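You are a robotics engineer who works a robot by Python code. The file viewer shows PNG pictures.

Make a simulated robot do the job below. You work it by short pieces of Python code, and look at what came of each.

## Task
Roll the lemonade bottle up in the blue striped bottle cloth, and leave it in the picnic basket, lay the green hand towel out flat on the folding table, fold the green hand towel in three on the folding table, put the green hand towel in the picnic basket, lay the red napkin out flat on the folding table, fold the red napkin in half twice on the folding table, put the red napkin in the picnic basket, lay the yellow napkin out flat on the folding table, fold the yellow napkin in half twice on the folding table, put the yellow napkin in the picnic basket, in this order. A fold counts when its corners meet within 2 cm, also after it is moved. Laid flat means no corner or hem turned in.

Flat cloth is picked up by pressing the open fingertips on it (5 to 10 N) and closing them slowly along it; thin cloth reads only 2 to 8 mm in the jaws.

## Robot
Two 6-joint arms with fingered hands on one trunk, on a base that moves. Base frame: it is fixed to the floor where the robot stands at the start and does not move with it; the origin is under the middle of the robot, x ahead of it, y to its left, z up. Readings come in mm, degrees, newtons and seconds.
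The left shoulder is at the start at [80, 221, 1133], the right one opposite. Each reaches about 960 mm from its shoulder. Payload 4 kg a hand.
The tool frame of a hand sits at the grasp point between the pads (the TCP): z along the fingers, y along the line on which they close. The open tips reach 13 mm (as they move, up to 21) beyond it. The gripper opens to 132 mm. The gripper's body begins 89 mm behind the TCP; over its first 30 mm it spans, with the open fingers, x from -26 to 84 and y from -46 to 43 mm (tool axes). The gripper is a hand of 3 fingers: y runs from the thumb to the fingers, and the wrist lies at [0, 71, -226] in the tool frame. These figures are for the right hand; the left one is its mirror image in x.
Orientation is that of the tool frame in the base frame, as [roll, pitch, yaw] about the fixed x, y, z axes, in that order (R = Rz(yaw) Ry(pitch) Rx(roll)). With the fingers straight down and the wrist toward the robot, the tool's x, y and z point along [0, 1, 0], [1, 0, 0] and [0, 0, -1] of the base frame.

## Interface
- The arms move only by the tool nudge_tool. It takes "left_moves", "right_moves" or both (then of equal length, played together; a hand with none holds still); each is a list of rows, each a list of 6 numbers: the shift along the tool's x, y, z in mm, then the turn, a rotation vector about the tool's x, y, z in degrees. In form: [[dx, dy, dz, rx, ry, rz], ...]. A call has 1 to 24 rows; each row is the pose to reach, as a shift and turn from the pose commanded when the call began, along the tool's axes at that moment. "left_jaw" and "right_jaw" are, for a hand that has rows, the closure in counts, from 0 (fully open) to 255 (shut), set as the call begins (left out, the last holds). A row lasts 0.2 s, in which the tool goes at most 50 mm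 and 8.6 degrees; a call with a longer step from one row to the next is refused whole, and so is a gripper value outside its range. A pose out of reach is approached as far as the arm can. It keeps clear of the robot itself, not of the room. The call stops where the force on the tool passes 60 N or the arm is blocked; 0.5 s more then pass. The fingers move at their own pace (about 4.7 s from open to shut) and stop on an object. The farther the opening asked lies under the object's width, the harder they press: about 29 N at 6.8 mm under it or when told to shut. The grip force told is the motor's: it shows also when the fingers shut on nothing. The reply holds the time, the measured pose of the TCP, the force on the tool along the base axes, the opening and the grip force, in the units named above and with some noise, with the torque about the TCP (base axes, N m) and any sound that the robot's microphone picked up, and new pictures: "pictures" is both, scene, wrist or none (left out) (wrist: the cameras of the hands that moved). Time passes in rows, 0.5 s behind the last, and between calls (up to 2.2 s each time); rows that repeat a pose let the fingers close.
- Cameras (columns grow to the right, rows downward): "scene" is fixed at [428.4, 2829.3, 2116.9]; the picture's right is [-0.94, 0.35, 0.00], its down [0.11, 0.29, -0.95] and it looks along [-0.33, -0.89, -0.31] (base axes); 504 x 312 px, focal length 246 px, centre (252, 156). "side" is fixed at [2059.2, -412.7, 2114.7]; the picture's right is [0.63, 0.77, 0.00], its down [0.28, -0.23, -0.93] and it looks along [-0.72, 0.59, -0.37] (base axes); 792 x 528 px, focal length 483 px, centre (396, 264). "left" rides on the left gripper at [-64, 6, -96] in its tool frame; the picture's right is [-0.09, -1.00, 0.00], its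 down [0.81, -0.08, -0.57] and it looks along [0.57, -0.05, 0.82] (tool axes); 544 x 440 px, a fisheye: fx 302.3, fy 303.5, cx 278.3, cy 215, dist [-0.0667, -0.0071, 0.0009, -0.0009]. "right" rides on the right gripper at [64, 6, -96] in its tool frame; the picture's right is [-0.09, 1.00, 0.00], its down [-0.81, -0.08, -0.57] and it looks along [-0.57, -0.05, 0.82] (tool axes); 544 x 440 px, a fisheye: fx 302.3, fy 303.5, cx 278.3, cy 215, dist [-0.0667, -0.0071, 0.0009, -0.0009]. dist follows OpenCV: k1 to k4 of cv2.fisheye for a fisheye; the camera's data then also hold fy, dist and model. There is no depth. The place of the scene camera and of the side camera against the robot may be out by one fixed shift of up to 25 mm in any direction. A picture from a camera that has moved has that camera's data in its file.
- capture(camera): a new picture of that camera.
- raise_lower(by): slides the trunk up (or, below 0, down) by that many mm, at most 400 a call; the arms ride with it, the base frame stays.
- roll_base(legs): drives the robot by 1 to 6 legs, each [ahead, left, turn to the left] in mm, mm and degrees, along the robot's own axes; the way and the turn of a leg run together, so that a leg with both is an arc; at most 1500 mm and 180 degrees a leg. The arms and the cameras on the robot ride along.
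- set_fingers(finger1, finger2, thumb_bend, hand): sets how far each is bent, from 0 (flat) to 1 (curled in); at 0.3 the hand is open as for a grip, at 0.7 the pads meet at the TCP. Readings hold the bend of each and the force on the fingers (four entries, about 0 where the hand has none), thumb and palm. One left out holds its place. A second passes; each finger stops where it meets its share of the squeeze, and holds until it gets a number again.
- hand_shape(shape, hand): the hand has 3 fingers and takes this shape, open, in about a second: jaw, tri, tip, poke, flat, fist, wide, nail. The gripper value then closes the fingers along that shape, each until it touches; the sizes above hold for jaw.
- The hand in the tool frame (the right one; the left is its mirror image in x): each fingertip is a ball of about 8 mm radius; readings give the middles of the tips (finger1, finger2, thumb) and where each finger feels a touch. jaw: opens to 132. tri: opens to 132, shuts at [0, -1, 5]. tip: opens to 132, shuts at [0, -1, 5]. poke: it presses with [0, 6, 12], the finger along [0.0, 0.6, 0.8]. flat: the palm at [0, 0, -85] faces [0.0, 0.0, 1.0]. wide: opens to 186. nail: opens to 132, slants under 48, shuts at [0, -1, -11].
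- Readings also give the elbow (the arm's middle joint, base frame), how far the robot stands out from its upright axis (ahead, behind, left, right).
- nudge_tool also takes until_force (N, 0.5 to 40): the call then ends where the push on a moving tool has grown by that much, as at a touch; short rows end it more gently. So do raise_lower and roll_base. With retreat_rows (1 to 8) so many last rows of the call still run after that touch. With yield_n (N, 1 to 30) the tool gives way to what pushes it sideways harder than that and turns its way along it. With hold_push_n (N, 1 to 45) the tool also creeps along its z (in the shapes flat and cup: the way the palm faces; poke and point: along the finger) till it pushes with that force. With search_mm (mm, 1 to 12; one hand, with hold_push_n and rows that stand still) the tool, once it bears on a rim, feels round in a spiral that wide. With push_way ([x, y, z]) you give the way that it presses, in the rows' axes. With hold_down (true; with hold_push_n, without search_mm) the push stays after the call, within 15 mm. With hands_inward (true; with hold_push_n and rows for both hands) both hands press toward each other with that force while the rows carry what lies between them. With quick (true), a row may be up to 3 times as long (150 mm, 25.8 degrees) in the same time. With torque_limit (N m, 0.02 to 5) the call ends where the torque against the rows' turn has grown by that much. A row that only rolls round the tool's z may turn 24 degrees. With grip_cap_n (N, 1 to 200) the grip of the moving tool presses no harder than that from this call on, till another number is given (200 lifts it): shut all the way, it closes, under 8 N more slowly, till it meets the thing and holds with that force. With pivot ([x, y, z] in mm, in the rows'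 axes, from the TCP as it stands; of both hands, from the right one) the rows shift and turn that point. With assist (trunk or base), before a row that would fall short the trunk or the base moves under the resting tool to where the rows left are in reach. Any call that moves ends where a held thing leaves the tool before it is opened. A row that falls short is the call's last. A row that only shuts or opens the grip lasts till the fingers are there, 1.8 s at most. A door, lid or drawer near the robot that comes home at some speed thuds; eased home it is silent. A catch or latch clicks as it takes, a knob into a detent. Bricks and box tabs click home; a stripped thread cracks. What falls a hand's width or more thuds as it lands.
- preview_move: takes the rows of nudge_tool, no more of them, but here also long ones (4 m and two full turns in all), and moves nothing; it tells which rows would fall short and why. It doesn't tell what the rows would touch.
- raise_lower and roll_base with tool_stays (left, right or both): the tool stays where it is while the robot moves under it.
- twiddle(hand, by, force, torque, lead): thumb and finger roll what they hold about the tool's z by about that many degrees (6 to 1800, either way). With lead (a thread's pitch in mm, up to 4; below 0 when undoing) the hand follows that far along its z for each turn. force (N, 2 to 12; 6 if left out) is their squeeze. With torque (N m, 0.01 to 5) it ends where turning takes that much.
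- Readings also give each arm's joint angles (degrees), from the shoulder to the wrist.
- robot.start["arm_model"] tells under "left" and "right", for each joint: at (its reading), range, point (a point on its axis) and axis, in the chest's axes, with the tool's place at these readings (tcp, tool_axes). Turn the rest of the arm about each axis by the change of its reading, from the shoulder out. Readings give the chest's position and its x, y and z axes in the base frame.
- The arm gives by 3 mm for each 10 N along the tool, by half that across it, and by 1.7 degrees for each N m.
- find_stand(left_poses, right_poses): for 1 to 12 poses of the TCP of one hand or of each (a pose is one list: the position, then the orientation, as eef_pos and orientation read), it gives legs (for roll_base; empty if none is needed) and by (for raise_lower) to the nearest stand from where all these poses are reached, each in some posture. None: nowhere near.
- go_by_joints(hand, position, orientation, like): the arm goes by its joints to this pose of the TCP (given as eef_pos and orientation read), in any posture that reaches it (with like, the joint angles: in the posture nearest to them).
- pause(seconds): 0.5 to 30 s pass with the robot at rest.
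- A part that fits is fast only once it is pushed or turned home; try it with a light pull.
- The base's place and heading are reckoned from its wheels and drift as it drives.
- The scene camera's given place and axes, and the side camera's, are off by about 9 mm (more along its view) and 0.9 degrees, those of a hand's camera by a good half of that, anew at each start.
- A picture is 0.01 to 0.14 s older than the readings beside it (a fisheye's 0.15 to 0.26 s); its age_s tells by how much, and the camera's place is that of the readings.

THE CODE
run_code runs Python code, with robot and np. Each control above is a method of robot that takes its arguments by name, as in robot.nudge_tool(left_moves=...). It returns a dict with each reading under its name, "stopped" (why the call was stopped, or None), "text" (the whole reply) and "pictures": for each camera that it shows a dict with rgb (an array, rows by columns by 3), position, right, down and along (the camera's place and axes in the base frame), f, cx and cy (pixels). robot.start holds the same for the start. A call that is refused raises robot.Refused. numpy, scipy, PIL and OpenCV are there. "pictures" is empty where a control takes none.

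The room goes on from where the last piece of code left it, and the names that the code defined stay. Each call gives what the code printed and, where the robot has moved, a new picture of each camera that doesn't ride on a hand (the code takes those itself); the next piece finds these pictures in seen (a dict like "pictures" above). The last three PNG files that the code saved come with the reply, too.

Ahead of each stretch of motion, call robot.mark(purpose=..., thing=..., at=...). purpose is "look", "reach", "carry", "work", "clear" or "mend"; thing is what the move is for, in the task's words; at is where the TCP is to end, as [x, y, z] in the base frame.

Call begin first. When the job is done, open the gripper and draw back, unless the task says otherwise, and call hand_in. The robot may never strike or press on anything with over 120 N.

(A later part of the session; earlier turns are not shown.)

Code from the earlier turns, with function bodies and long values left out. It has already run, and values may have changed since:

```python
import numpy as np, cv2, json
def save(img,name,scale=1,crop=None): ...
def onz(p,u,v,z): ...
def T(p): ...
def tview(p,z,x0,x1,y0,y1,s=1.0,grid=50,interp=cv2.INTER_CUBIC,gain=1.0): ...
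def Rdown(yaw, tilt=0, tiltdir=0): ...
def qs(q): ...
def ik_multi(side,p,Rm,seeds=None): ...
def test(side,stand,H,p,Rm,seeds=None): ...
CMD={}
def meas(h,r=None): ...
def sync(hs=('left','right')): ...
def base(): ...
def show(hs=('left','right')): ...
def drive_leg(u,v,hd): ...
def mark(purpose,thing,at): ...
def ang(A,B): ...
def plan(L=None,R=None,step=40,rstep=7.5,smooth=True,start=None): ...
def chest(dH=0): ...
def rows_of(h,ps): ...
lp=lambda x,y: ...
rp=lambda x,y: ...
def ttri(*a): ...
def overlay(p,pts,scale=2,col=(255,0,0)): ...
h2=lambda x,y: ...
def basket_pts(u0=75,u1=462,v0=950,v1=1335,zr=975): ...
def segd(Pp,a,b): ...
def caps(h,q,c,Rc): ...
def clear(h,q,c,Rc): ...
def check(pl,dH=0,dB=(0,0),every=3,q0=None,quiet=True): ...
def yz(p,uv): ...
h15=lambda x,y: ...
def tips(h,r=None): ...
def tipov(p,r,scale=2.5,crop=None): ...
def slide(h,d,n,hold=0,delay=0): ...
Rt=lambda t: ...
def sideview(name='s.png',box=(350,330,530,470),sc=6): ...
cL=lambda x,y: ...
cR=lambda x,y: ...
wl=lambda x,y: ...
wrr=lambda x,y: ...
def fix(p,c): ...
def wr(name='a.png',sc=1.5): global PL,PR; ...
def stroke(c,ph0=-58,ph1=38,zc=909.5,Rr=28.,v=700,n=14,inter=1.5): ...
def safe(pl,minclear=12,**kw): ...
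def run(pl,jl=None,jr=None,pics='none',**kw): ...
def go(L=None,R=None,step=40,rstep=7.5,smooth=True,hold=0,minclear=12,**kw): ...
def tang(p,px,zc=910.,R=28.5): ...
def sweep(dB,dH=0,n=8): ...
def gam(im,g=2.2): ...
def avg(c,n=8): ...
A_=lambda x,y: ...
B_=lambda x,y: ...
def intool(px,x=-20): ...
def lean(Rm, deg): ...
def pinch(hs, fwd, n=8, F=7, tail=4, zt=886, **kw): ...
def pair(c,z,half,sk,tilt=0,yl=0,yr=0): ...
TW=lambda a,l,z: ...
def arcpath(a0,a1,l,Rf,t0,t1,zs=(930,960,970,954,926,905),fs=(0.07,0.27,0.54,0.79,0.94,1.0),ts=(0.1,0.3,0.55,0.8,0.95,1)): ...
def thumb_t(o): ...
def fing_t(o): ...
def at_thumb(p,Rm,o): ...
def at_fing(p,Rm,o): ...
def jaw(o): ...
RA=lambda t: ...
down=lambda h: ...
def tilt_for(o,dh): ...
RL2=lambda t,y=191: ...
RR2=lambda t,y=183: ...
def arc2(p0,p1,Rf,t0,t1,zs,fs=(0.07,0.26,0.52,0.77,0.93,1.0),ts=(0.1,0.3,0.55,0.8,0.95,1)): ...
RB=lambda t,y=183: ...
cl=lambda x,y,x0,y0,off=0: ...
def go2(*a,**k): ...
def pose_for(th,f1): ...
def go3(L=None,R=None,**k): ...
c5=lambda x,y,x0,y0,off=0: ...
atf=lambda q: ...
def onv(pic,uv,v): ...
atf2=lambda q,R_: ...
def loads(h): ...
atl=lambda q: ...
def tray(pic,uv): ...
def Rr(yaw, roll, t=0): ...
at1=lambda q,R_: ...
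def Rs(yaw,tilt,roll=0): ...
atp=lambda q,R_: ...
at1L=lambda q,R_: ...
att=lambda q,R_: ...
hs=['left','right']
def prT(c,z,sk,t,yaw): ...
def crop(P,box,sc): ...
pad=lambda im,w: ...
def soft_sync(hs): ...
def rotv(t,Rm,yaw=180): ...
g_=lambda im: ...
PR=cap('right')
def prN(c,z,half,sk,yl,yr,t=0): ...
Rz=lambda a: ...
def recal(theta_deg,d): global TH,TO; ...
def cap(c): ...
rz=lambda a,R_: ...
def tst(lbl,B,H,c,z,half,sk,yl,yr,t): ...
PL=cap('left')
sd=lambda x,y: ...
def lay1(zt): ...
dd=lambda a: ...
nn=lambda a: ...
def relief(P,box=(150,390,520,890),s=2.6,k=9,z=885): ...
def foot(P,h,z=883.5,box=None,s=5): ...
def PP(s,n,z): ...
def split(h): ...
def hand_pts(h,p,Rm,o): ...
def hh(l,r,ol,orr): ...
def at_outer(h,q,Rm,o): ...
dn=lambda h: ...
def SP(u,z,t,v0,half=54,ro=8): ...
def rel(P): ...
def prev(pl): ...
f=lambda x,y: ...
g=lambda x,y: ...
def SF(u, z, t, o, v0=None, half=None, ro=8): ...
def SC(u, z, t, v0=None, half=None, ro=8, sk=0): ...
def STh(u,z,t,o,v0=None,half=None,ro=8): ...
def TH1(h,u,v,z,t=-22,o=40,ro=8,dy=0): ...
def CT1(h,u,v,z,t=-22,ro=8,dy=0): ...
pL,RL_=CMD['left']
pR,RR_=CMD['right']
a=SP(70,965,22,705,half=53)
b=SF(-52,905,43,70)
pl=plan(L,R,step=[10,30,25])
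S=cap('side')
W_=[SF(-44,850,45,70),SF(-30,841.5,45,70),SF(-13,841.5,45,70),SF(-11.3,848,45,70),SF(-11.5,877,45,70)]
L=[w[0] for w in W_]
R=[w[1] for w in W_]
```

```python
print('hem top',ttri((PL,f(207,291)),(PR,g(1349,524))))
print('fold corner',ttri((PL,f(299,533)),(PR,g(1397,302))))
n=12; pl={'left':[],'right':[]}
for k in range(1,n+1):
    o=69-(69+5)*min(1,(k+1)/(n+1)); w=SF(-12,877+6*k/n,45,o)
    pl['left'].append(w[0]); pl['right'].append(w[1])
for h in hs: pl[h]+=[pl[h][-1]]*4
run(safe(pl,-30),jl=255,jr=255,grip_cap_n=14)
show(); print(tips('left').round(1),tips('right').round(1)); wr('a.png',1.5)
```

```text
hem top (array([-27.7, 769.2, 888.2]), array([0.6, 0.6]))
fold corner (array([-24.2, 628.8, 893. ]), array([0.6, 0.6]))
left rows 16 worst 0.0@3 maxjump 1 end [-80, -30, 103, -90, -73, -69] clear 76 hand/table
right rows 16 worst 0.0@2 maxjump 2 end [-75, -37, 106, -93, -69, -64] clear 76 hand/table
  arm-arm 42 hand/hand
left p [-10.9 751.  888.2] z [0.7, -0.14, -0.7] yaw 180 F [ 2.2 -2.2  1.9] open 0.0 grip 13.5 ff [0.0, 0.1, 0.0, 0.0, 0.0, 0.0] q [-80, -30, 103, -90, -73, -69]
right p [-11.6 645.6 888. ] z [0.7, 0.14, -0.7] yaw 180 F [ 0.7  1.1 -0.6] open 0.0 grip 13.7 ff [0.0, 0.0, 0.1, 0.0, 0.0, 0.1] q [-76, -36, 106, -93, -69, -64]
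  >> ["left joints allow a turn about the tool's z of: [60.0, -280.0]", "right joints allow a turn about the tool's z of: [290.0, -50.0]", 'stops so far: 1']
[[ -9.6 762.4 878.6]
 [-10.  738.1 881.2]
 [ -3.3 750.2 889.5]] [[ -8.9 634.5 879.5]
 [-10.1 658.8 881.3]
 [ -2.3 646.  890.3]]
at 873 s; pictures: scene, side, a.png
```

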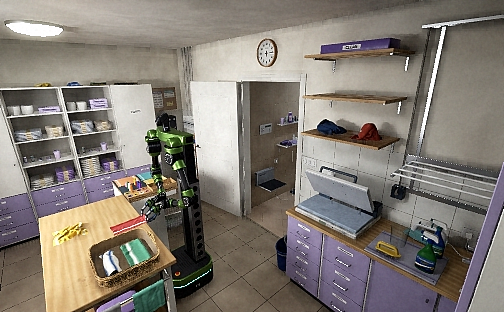

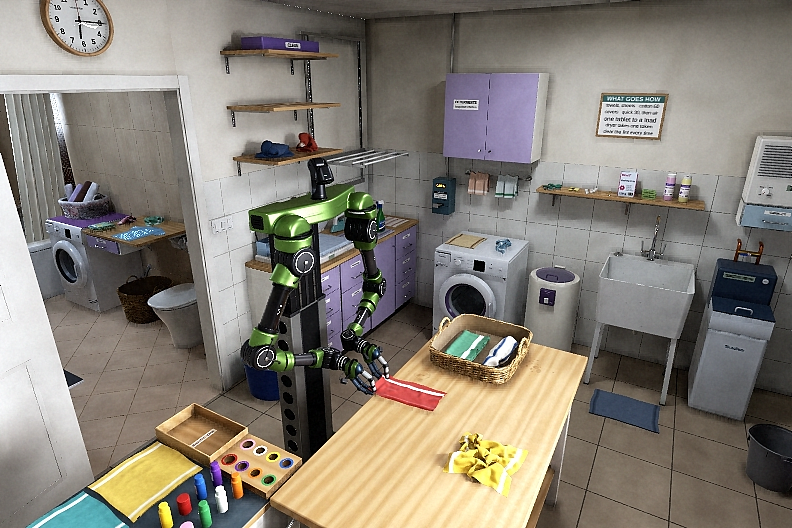

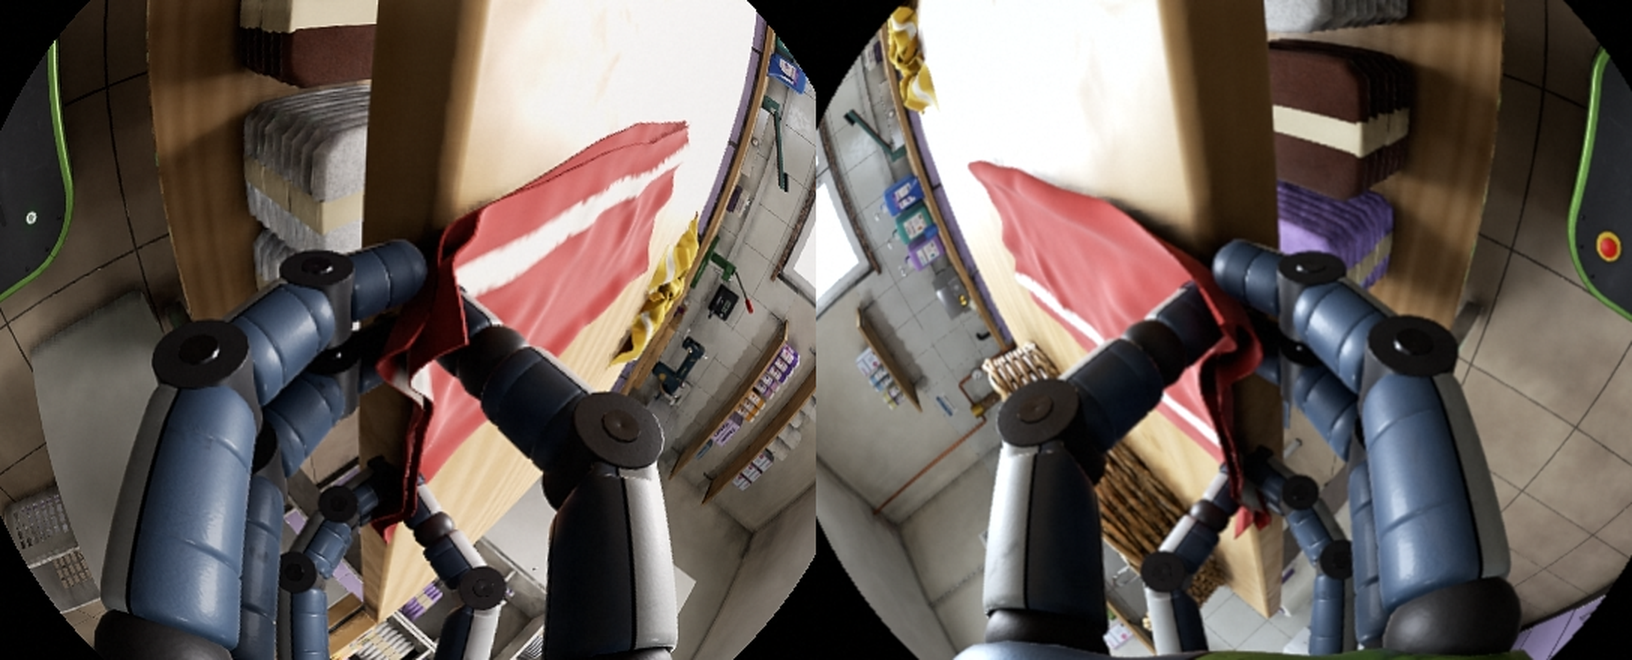

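```python
show()
```

```text
left p [-10.9 751.  888.2] z [0.7, -0.14, -0.7] yaw 180 F [ 2.2 -2.2  1.9] open 0.0 grip 13.5 ff [0.0, 0.1, 0.0, 0.0, 0.0, 0.0] q [-80, -30, 103, -90, -73, -69]
right p [-11.6 645.6 888. ] z [0.7, 0.14, -0.7] yaw 180 F [ 0.7  1.1 -0.6] open 0.0 grip 13.7 ff [0.0, 0.0, 0.1, 0.0, 0.0, 0.1] q [-76, -36, 106, -93, -69, -64]
  >> ["left joints allow a turn about the tool's z of: [60.0, -280.0]", "right joints allow a turn about the tool's z of: [290.0, -50.0]", 'stops so far: 1']
at 873 s; pictures: none, as the robot has not moved
```

```python
wr('a.png',1.5)
S=cap('side'); save(S['rgb'],'b.png',1.5)
```

```text
at 873 s; pictures: a.png, b.png
```

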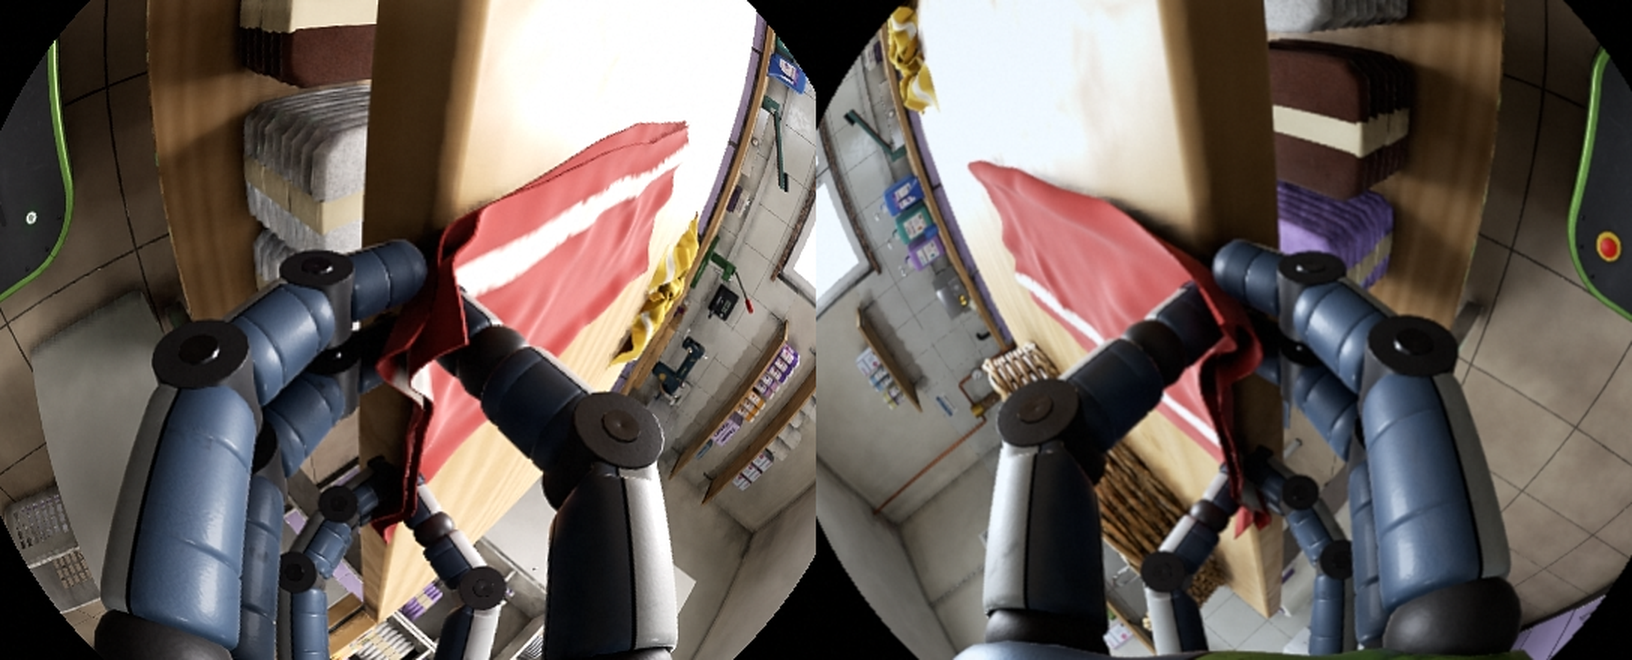

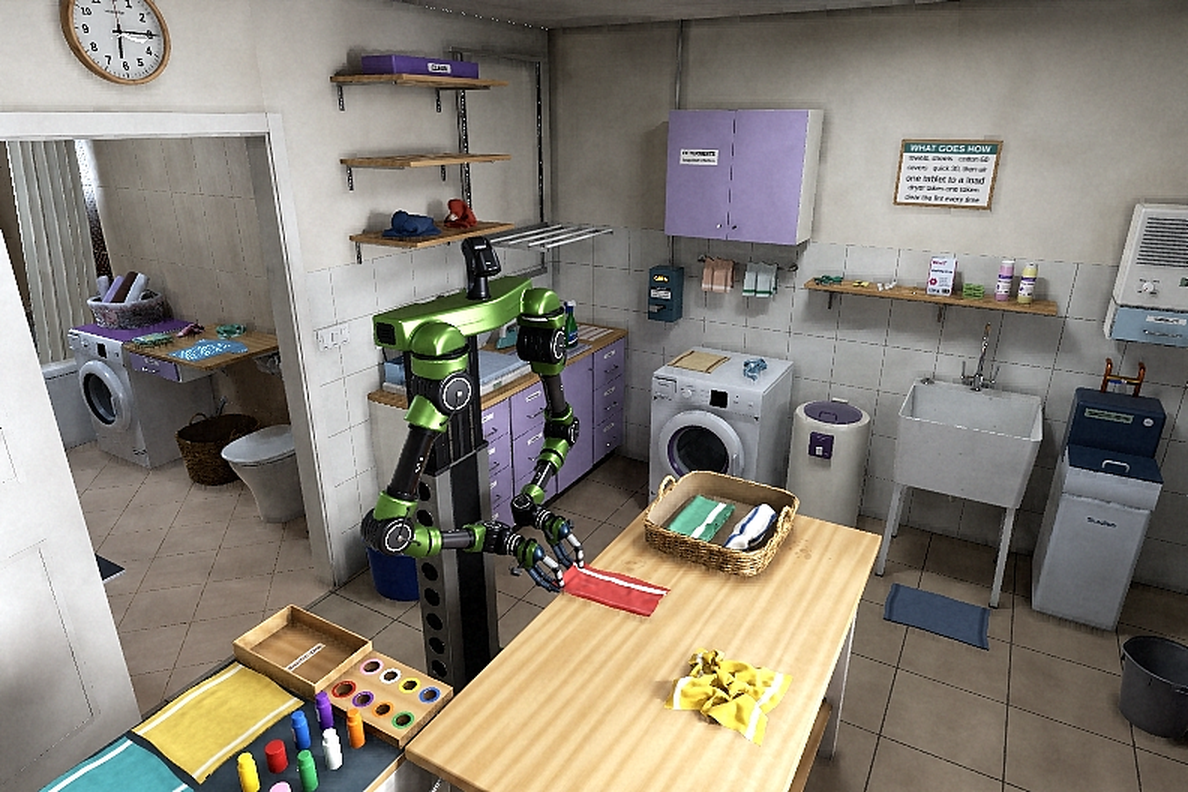

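```python
wp=[SC(-4,901,44,699,sk=0),SC(12,935,36,700.5,sk=0.5),SC(45,983,22,704,sk=1.2),SC(110,1011,1,710,sk=2),SC(172,984,-17,715,sk=2.6),SC(208,942,-26,717.5,sk=3)]
pl=plan([w[0] for w in wp],[w[1] for w in wp],step=16,rstep=6)
safe(pl,-30)
print(hh(wp[-1][0],wp[-1][1],0,0))
mark('work','red napkin',wp[-1][0][0])
try:
    run(pl)
except RuntimeError as e: print(e)
show(); wr('a.png',1.5)
```

```text
left rows 20 worst 0.0@2 maxjump 9 end [-16, 21, 82, 1, -87, -156] clear 85 hand/table
right rows 20 worst 0.0@11 maxjump 13 end [-15, 22, 81, 3, -87, -164] clear 85 hand/table
  arm-arm 42 hand/hand
60.23356635020228
left p [209.  769.8 944.8] z [-0.43, -0.16, -0.89] yaw -177 F [-1.3 -2.2 -0.5] open 0.0 grip 13.5 ff [0.0, 0.0, 0.0, 0.0, 0.0, 0.1] q [-16, 21, 82, 1, -88, -156]
right p [214.  664.8 944.6] z [-0.44, 0.12, -0.89] yaw -177 F [-0.8  4.6  1.6] open 0.0 grip 14.3 ff [0.0, 0.0, 0.0, 0.0, 0.0, 0.0] q [-15, 21, 82, 3, -87, -163]
  >> ["left joints allow a turn about the tool's z of: [10.0, -70.0]", "right joints allow a turn about the tool's z of: [70.0, -10.0]", 'stops so far: 1']
at 877 s; pictures: scene, side, a.png
```

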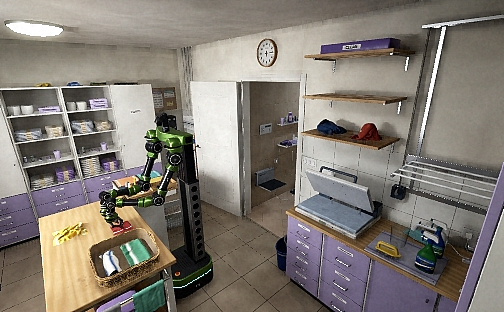

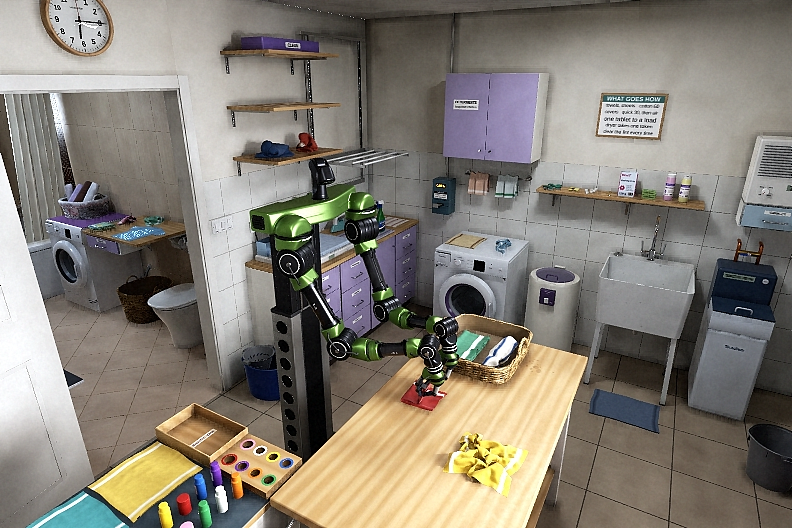

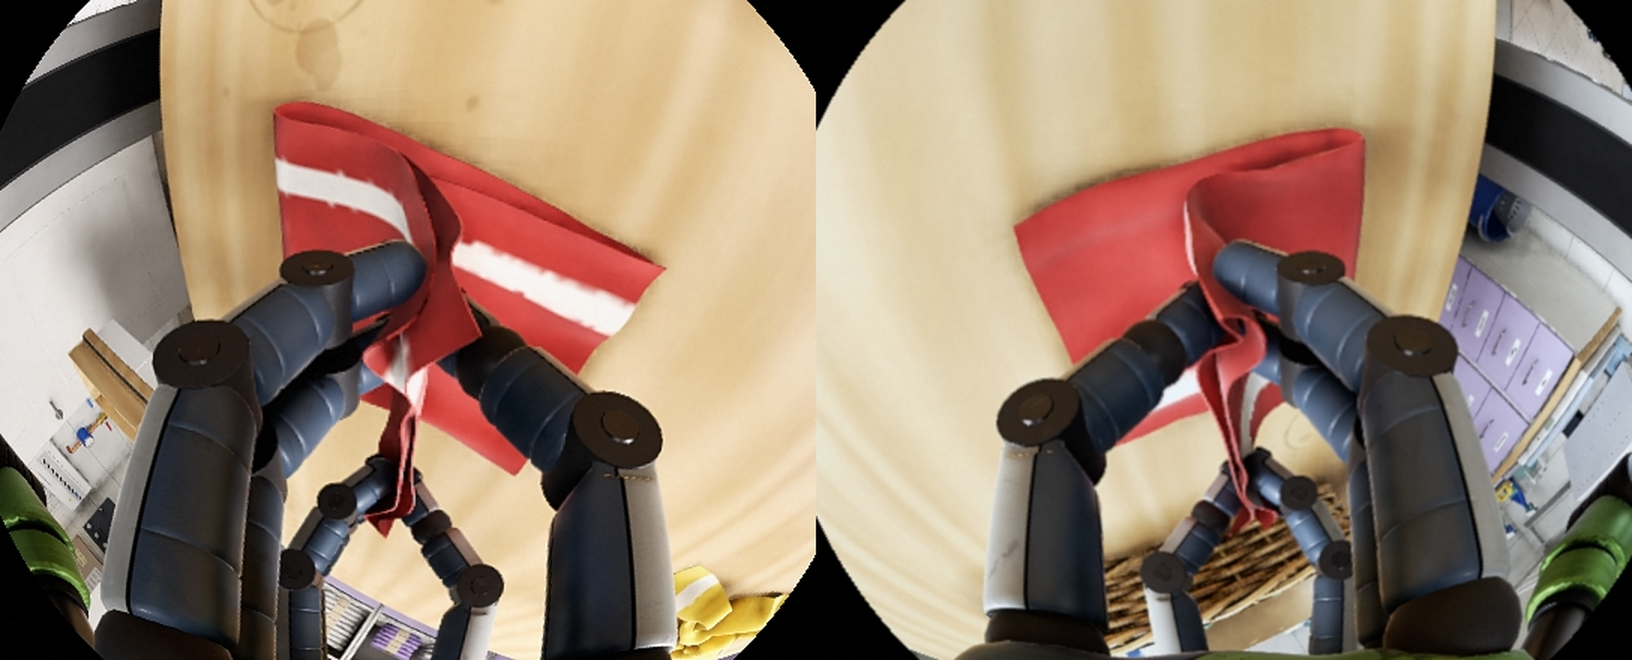

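```python
print('far hem', T(onz(PL,*f(665,267),884)) if False else '')
import inspect
a=tview(PL,884,80,300,620,820,s=3.5,grid=20); b=tview(PR,884,80,300,620,820,s=3.5,grid=20)
save(np.hstack([a,b]),'a.png')
print(ttri((PL,f(519,474)),(PR,g(1015,229))))
```

```text
far hem 
(array([266.1, 646.9, 891.5]), array([1.3, 1.3]))
at 877 s; pictures: a.png
```

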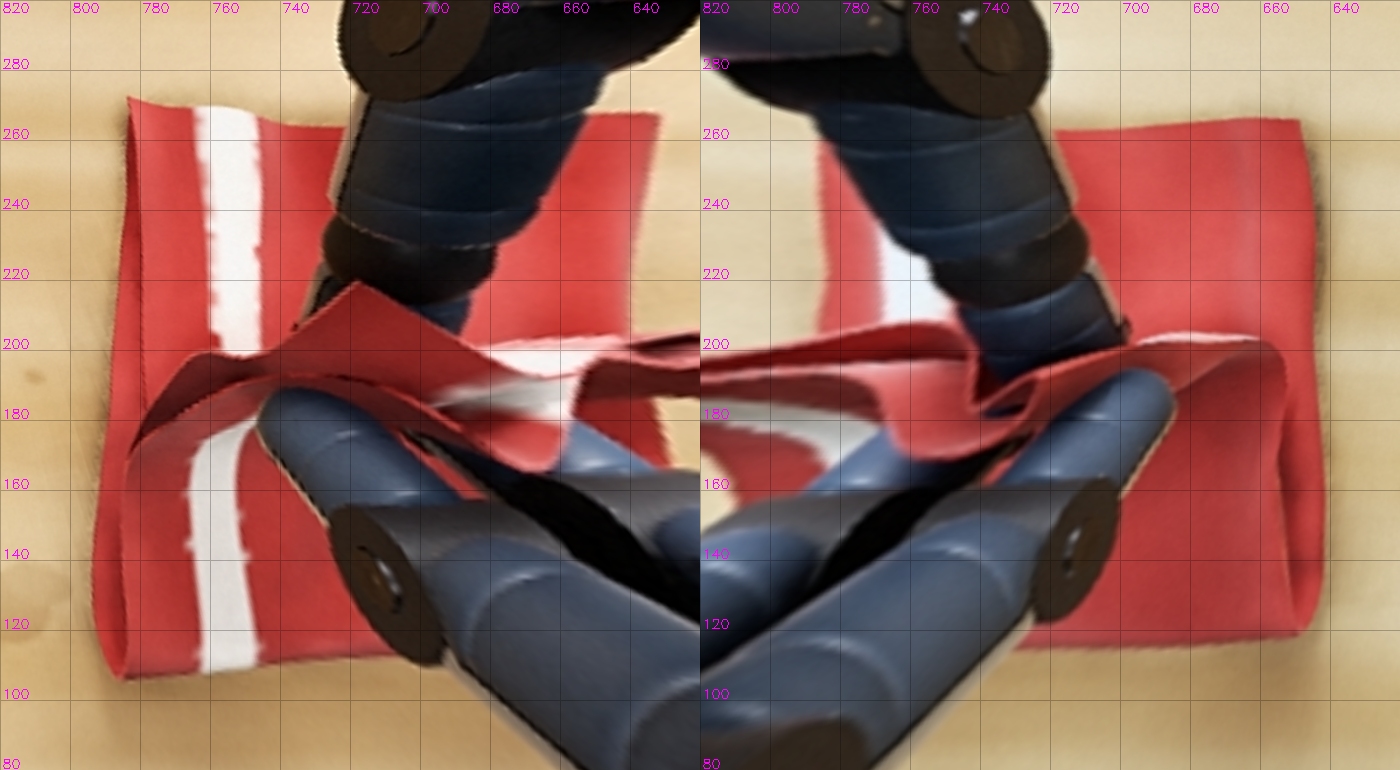

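```python
wp=[SC(219,922,-28,716,sk=0),SC(225,907,-30,715,sk=-2.5)]
pl=plan([w[0] for w in wp],[w[1] for w in wp],step=7,rstep=3)
safe(pl,-14)
mark('work','red napkin',wp[-1][0][0])
try:
    run(pl)
except RuntimeError as e: print(e)
show(); wr('a.png',1.5)
a=tview(PL,884,80,300,620,820,s=3.5,grid=20); b=tview(PR,884,80,300,620,820,s=3.5,grid=20)
save(np.hstack([a,b]),'b.png')
print(T(PL['position']),T(PR['position']))
```

```text
left rows 6 worst 0.0@3 maxjump 3 end [-16, 27, 66, 4, -82, -162] clear 76 cam/basket
right rows 6 worst 0.0@2 maxjump 2 end [-13, 25, 70, 3, -83, -160] clear 80 hand/table
  arm-arm 42 hand/hand
left p [231.7 767.8 909.1] z [-0.5, -0.12, -0.86] yaw 178 F [-3.  -2.2 -0.5] open 0.0 grip 13.6 ff [0.0, 0.0, 0.1, 0.0, 0.1, 0.0] q [-16, 27, 66, 4, -82, -162]
right p [226.8 662.7 909.4] z [-0.49, 0.17, -0.86] yaw 178 F [-0.1  4.6  2.6] open 0.0 grip 14.1 ff [0.1, 0.0, 0.0, 0.0, 0.1, 0.0] q [-13, 25, 70, 3, -83, -159]
  >> ["left joints allow a turn about the tool's z of: [10.0, -80.0]", "right joints allow a turn about the tool's z of: [90.0, -10.0]", 'stops so far: 1']
[272.4 844.1 984.5] [261.5 578.7 989.2]
at 879 s; pictures: scene, side, a.png, b.png
```

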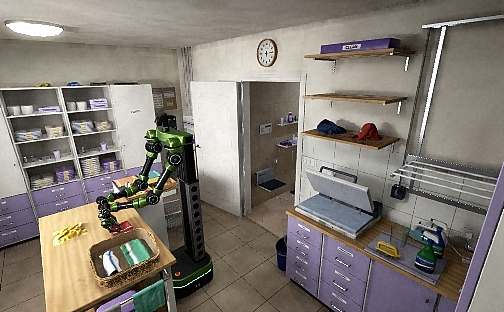

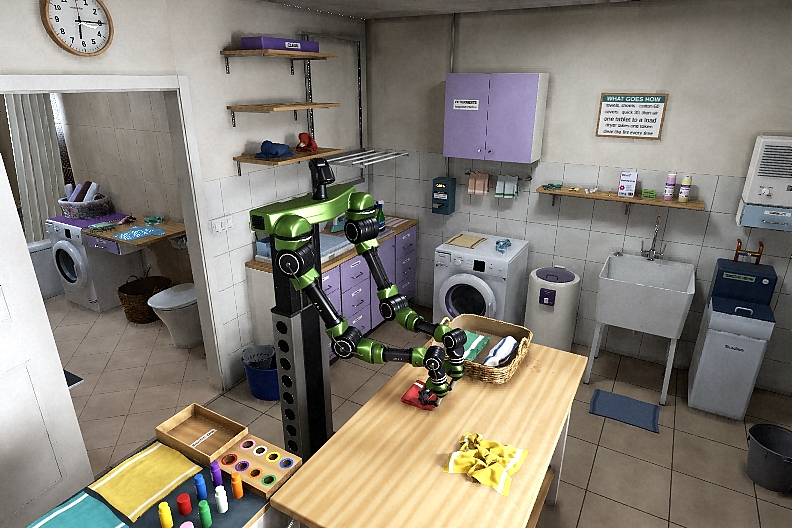

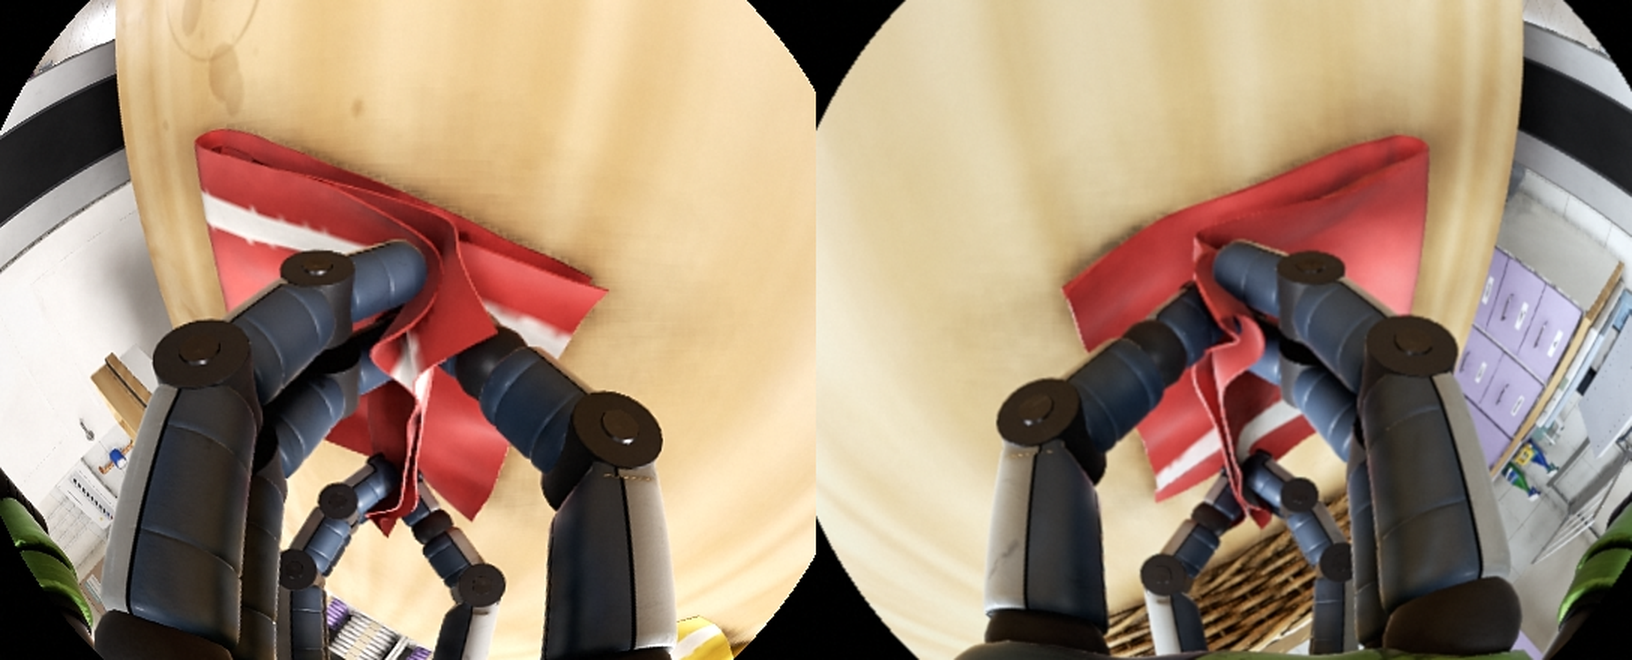

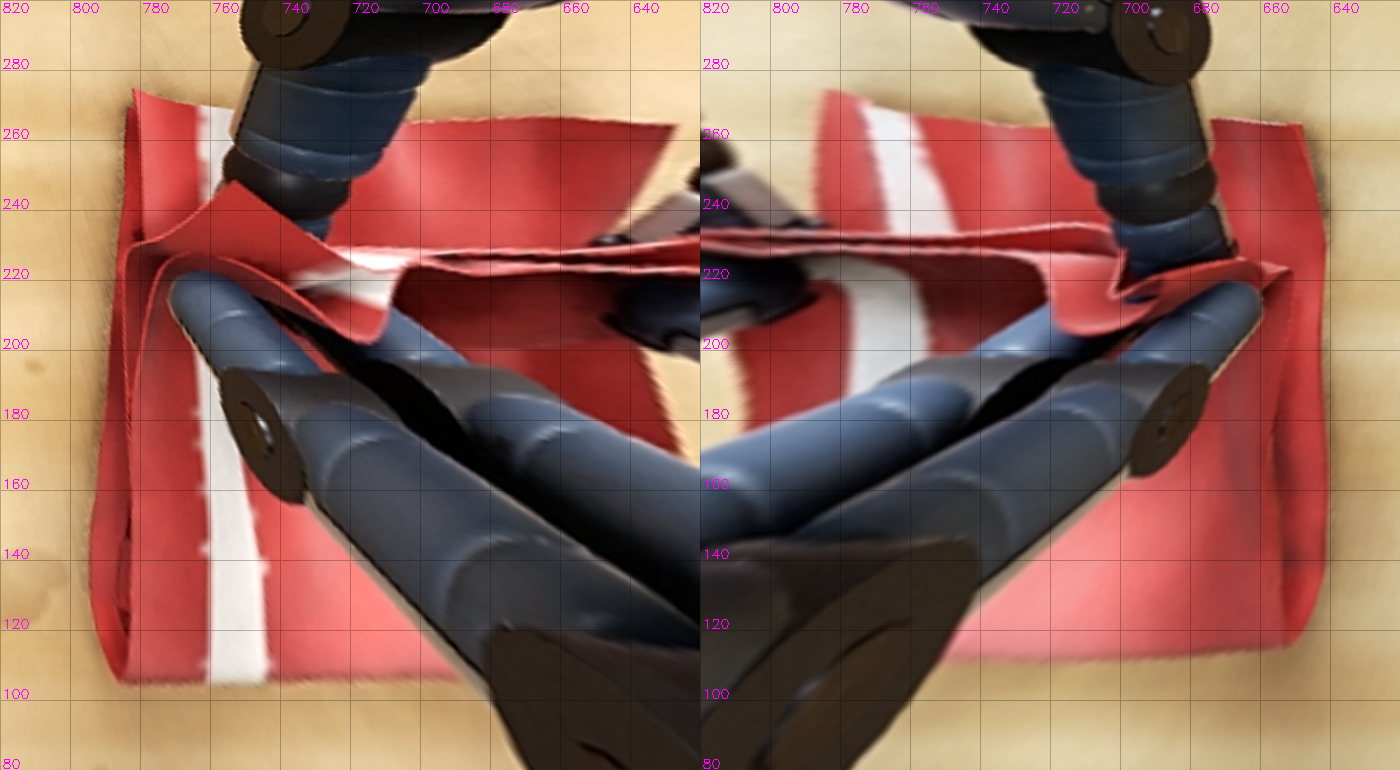

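```python
A=avg('left'); B=avg('right'); PL['rgb']=A; PR['rgb']=B
save(np.hstack([crop(PL,(230,130,410,370),4),crop(PR,(160,130,340,370),4)]),'a.png')
save(np.hstack([crop(PL,(120,70,300,200),4),crop(PR,(240,70,420,200),4)]),'b.png')
```

```text
at 879 s; pictures: a.png, b.png
```

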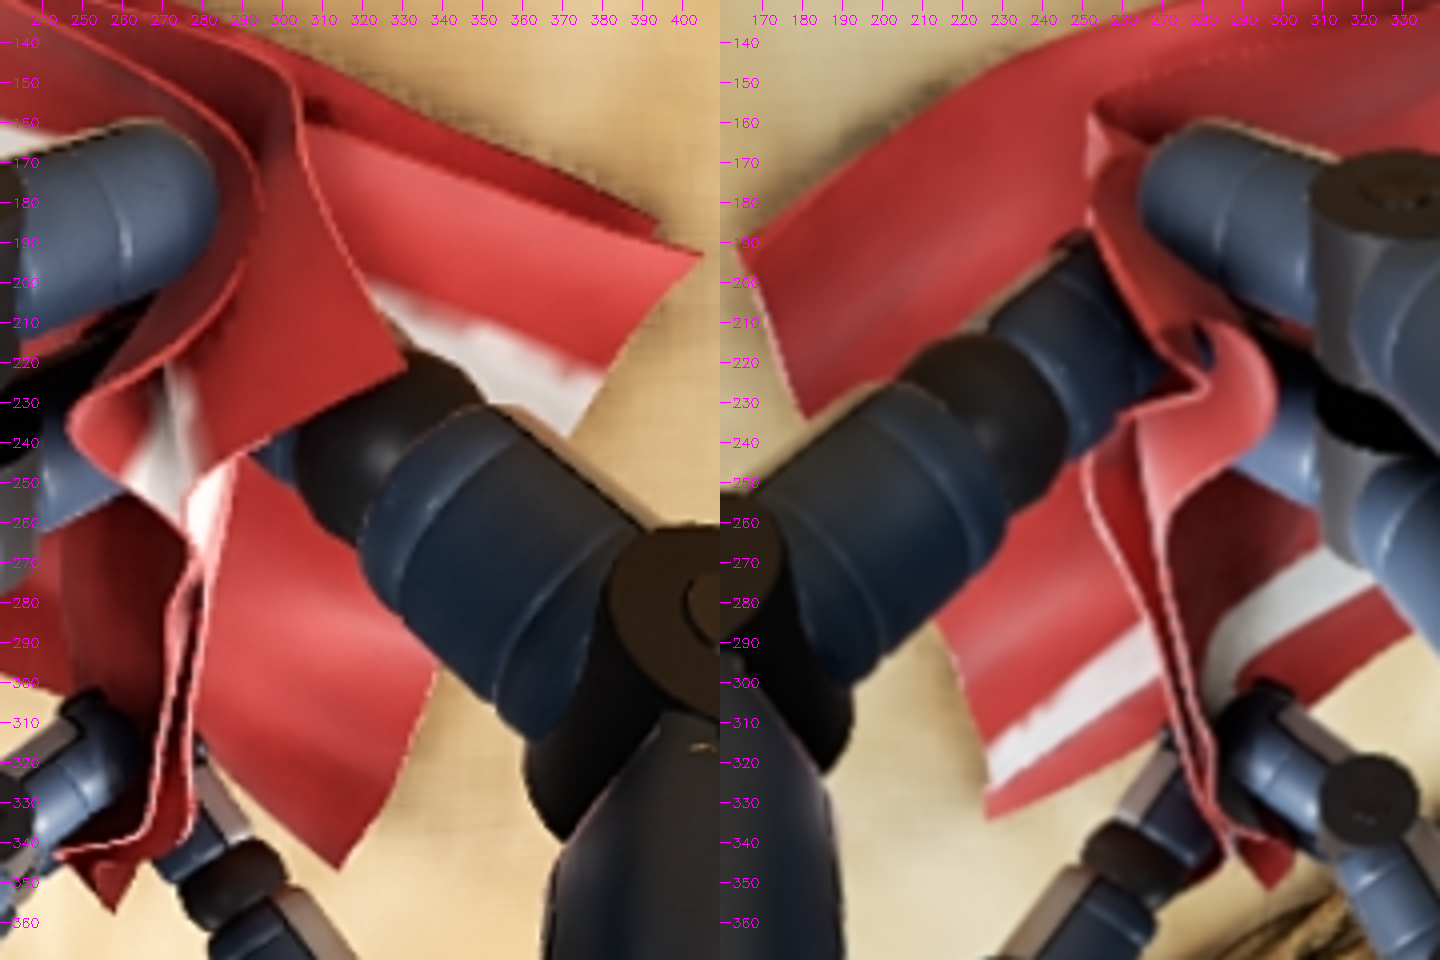

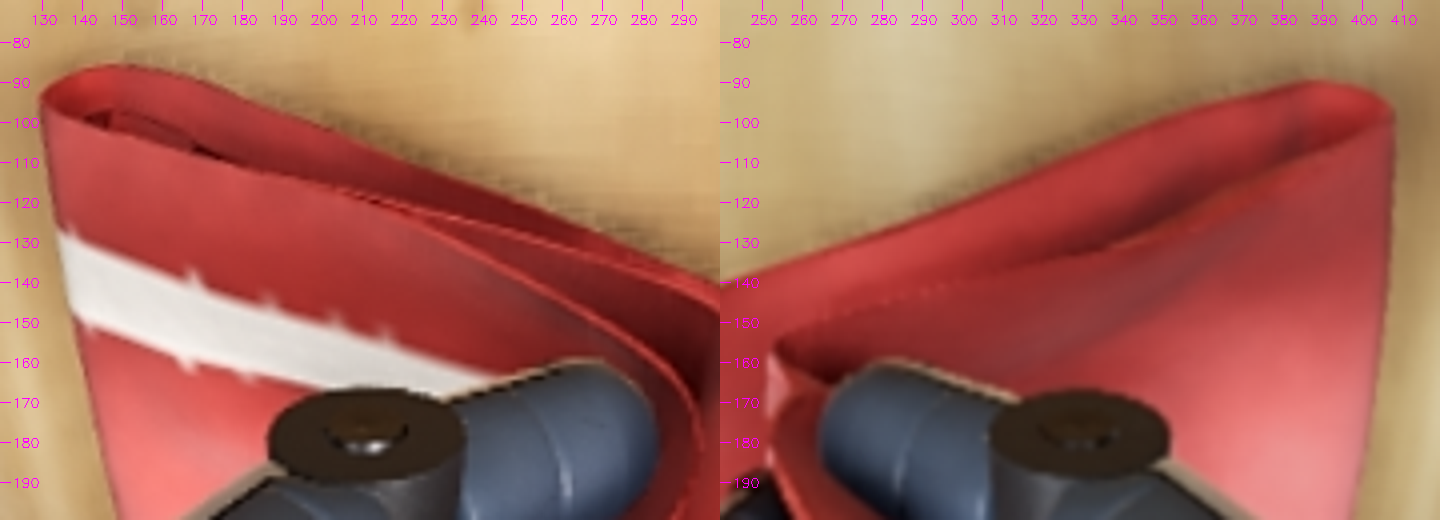

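```python
for nm,a,b in [('hem held1',(331,222),(297,352)),('hem held2',(331,222),(287,343)),('hem held3',(247,236),(303,341)),('fold a',(258,357),(260,232)),('fold b',(258,357),(298,228)),('fold c',(243,343),(298,228)),('fold d',(258,357),(281,226)),('fold e',(258,357),(288,211)),('far hem',(405,193),(226,334)),('far fold',(314,346),(164,192))]:
    print(nm,ttri((PL,a),(PR,b)))
print(tips('left'),tips('right'))
```

```text
hem held1 (array([247.1, 784. , 921.4]), array([10.1, 10.1]))
hem held2 (array([247.6, 778.2, 914.1]), array([7.9, 7.9]))
hem held3 (array([231.3, 767.9, 924.7]), array([0.4, 0.4]))
fold a (array([238.8, 654.9, 922.6]), array([1.5, 1.5]))
fold b (array([233. , 655.2, 925.6]), array([5.1, 5.1]))
fold c (array([225.4, 662.3, 922.4]), array([0.1, 0.1]))
fold d (array([235.2, 654. , 923.8]), array([2.2, 2.2]))
fold e (array([233. , 649.1, 922.9]), array([3.7, 3.7]))
far hem (array([274.6, 782.3, 884.1]), array([0.1, 0.1]))
far fold (array([264.4, 644.1, 890.9]), array([0.1, 0.1]))
[[224.1 779.8 905.4]
 [224.7 755.2 906.4]
 [234.8 766.8 902. ]] [[218.8 652.  904.5]
 [222.8 675.4 907.4]
 [231.1 663.1 899.8]]
at 879 s; pictures: none, as the robot has not moved
```

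```python
mark('work','red napkin',CMD['left'][0]+[4,0,0])
run({'left':slide('left',(4,0,0),2)})
V0=715
def rel(du,z,t):
    return [TH1('left',233+du,767.5,z,t,40,8,-2.5),TH1('right',223.5+du,662.5,z,t,40,8,-2.5)]
wp=[rel(27,903,-29),rel(46,905,-24),rel(49,935,-15)]
print([np.round(w[0][0]) for w in wp],CMD['left'][0])
pl=plan([w[0] for w in wp[:1]],[w[1] for w in wp[:1]],step=1,rstep=1)
n=len(pl['left']); print(n)
pl={h:[pl[h][min(n-1,int((i+1)*n/7)-1) if n>=7 else min(i,n-1)] for i in range(7)] for h in pl}
mark('clear','red napkin',wp[-1][0][0])
try:
    run(safe(pl,-14),jl=jaw(40),jr=jaw(40))
except RuntimeError as e: print(e)
show()
go([w[0] for w in wp[1:]],[w[1] for w in wp[1:]],step=[6,10],minclear=-14)
show(); wr('a.png',1.5)
a=tview(PL,886,80,300,620,820,s=3.5,grid=20); b=tview(PR,886,80,300,620,820,s=3.5,grid=20)
save(np.hstack([a,b]),'b.png')
```

```text
[array([237., 769., 920.]), array([255., 769., 920.]), array([256., 769., 946.])] [233.8 768.  911.3]
10
left rows 7 worst 0.0@2 maxjump 1 end [-16, 28, 67, 3, -82, -163] clear 76 cam/basket
right rows 7 worst 0.0@2 maxjump 0 end [-13, 24, 72, 3, -84, -159] clear 81 hand/table
  arm-arm 43 hand/hand
left p [237.6 769.  918.7] z [-0.49, -0.12, -0.86] yaw 178 F [-2.4  1.3 -0.6] open 40.4 grip 0.0 ff [0.0, 0.1, 0.1, 0.1, 0.0, 0.0] q [-16, 28, 67, 3, -82, -162]
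right p [227.7 663.  918.6] z [-0.47, 0.16, -0.87] yaw 177 F [-0.7  1.6  1.1] open 40.1 grip 0.0 ff [0.0, 0.0, 0.0, 0.0, 0.1, 0.0] q [-14, 24, 72, 3, -84, -159]
  >> ["left joints allow a turn about the tool's z of: [10.0, -80.0]", "right joints allow a turn about the tool's z of: [90.0, -10.0]", 'stops so far: 1']
left rows 6 worst 0.0@1 maxjump 5 end [-16, 22, 82, 0, -77, -162] clear 78 cam/basket
right rows 6 worst 0.0@1 maxjump 5 end [-15, 19, 86, -1, -78, -159] clear 91 hand/table
  arm-arm 43 hand/hand
left p [256.4 768.8 943.8] z [-0.27, -0.12, -0.96] yaw 178 F [-1.2  0.6 -0.6] open 40.4 grip 0.1 ff [0.0, 0.0, 0.1, 0.1, 0.1, 0.0] q [-16, 22, 81, 0, -77, -162]
right p [246.1 663.2 944.2] z [-0.25, 0.15, -0.96] yaw 177 F [-0.7  0.9  0.8] open 40.1 grip 0.0 ff [0.1, 0.1, 0.1, 0.0, 0.0, 0.0] q [-15, 19, 86, -2, -78, -159]
  >> ["left joints allow a turn about the tool's z of: [10.0, -90.0]", "right joints allow a turn about the tool's z of: [80.0, -10.0]", 'stops so far: 1']
at 885 s; pictures: scene, side, a.png, b.png
```

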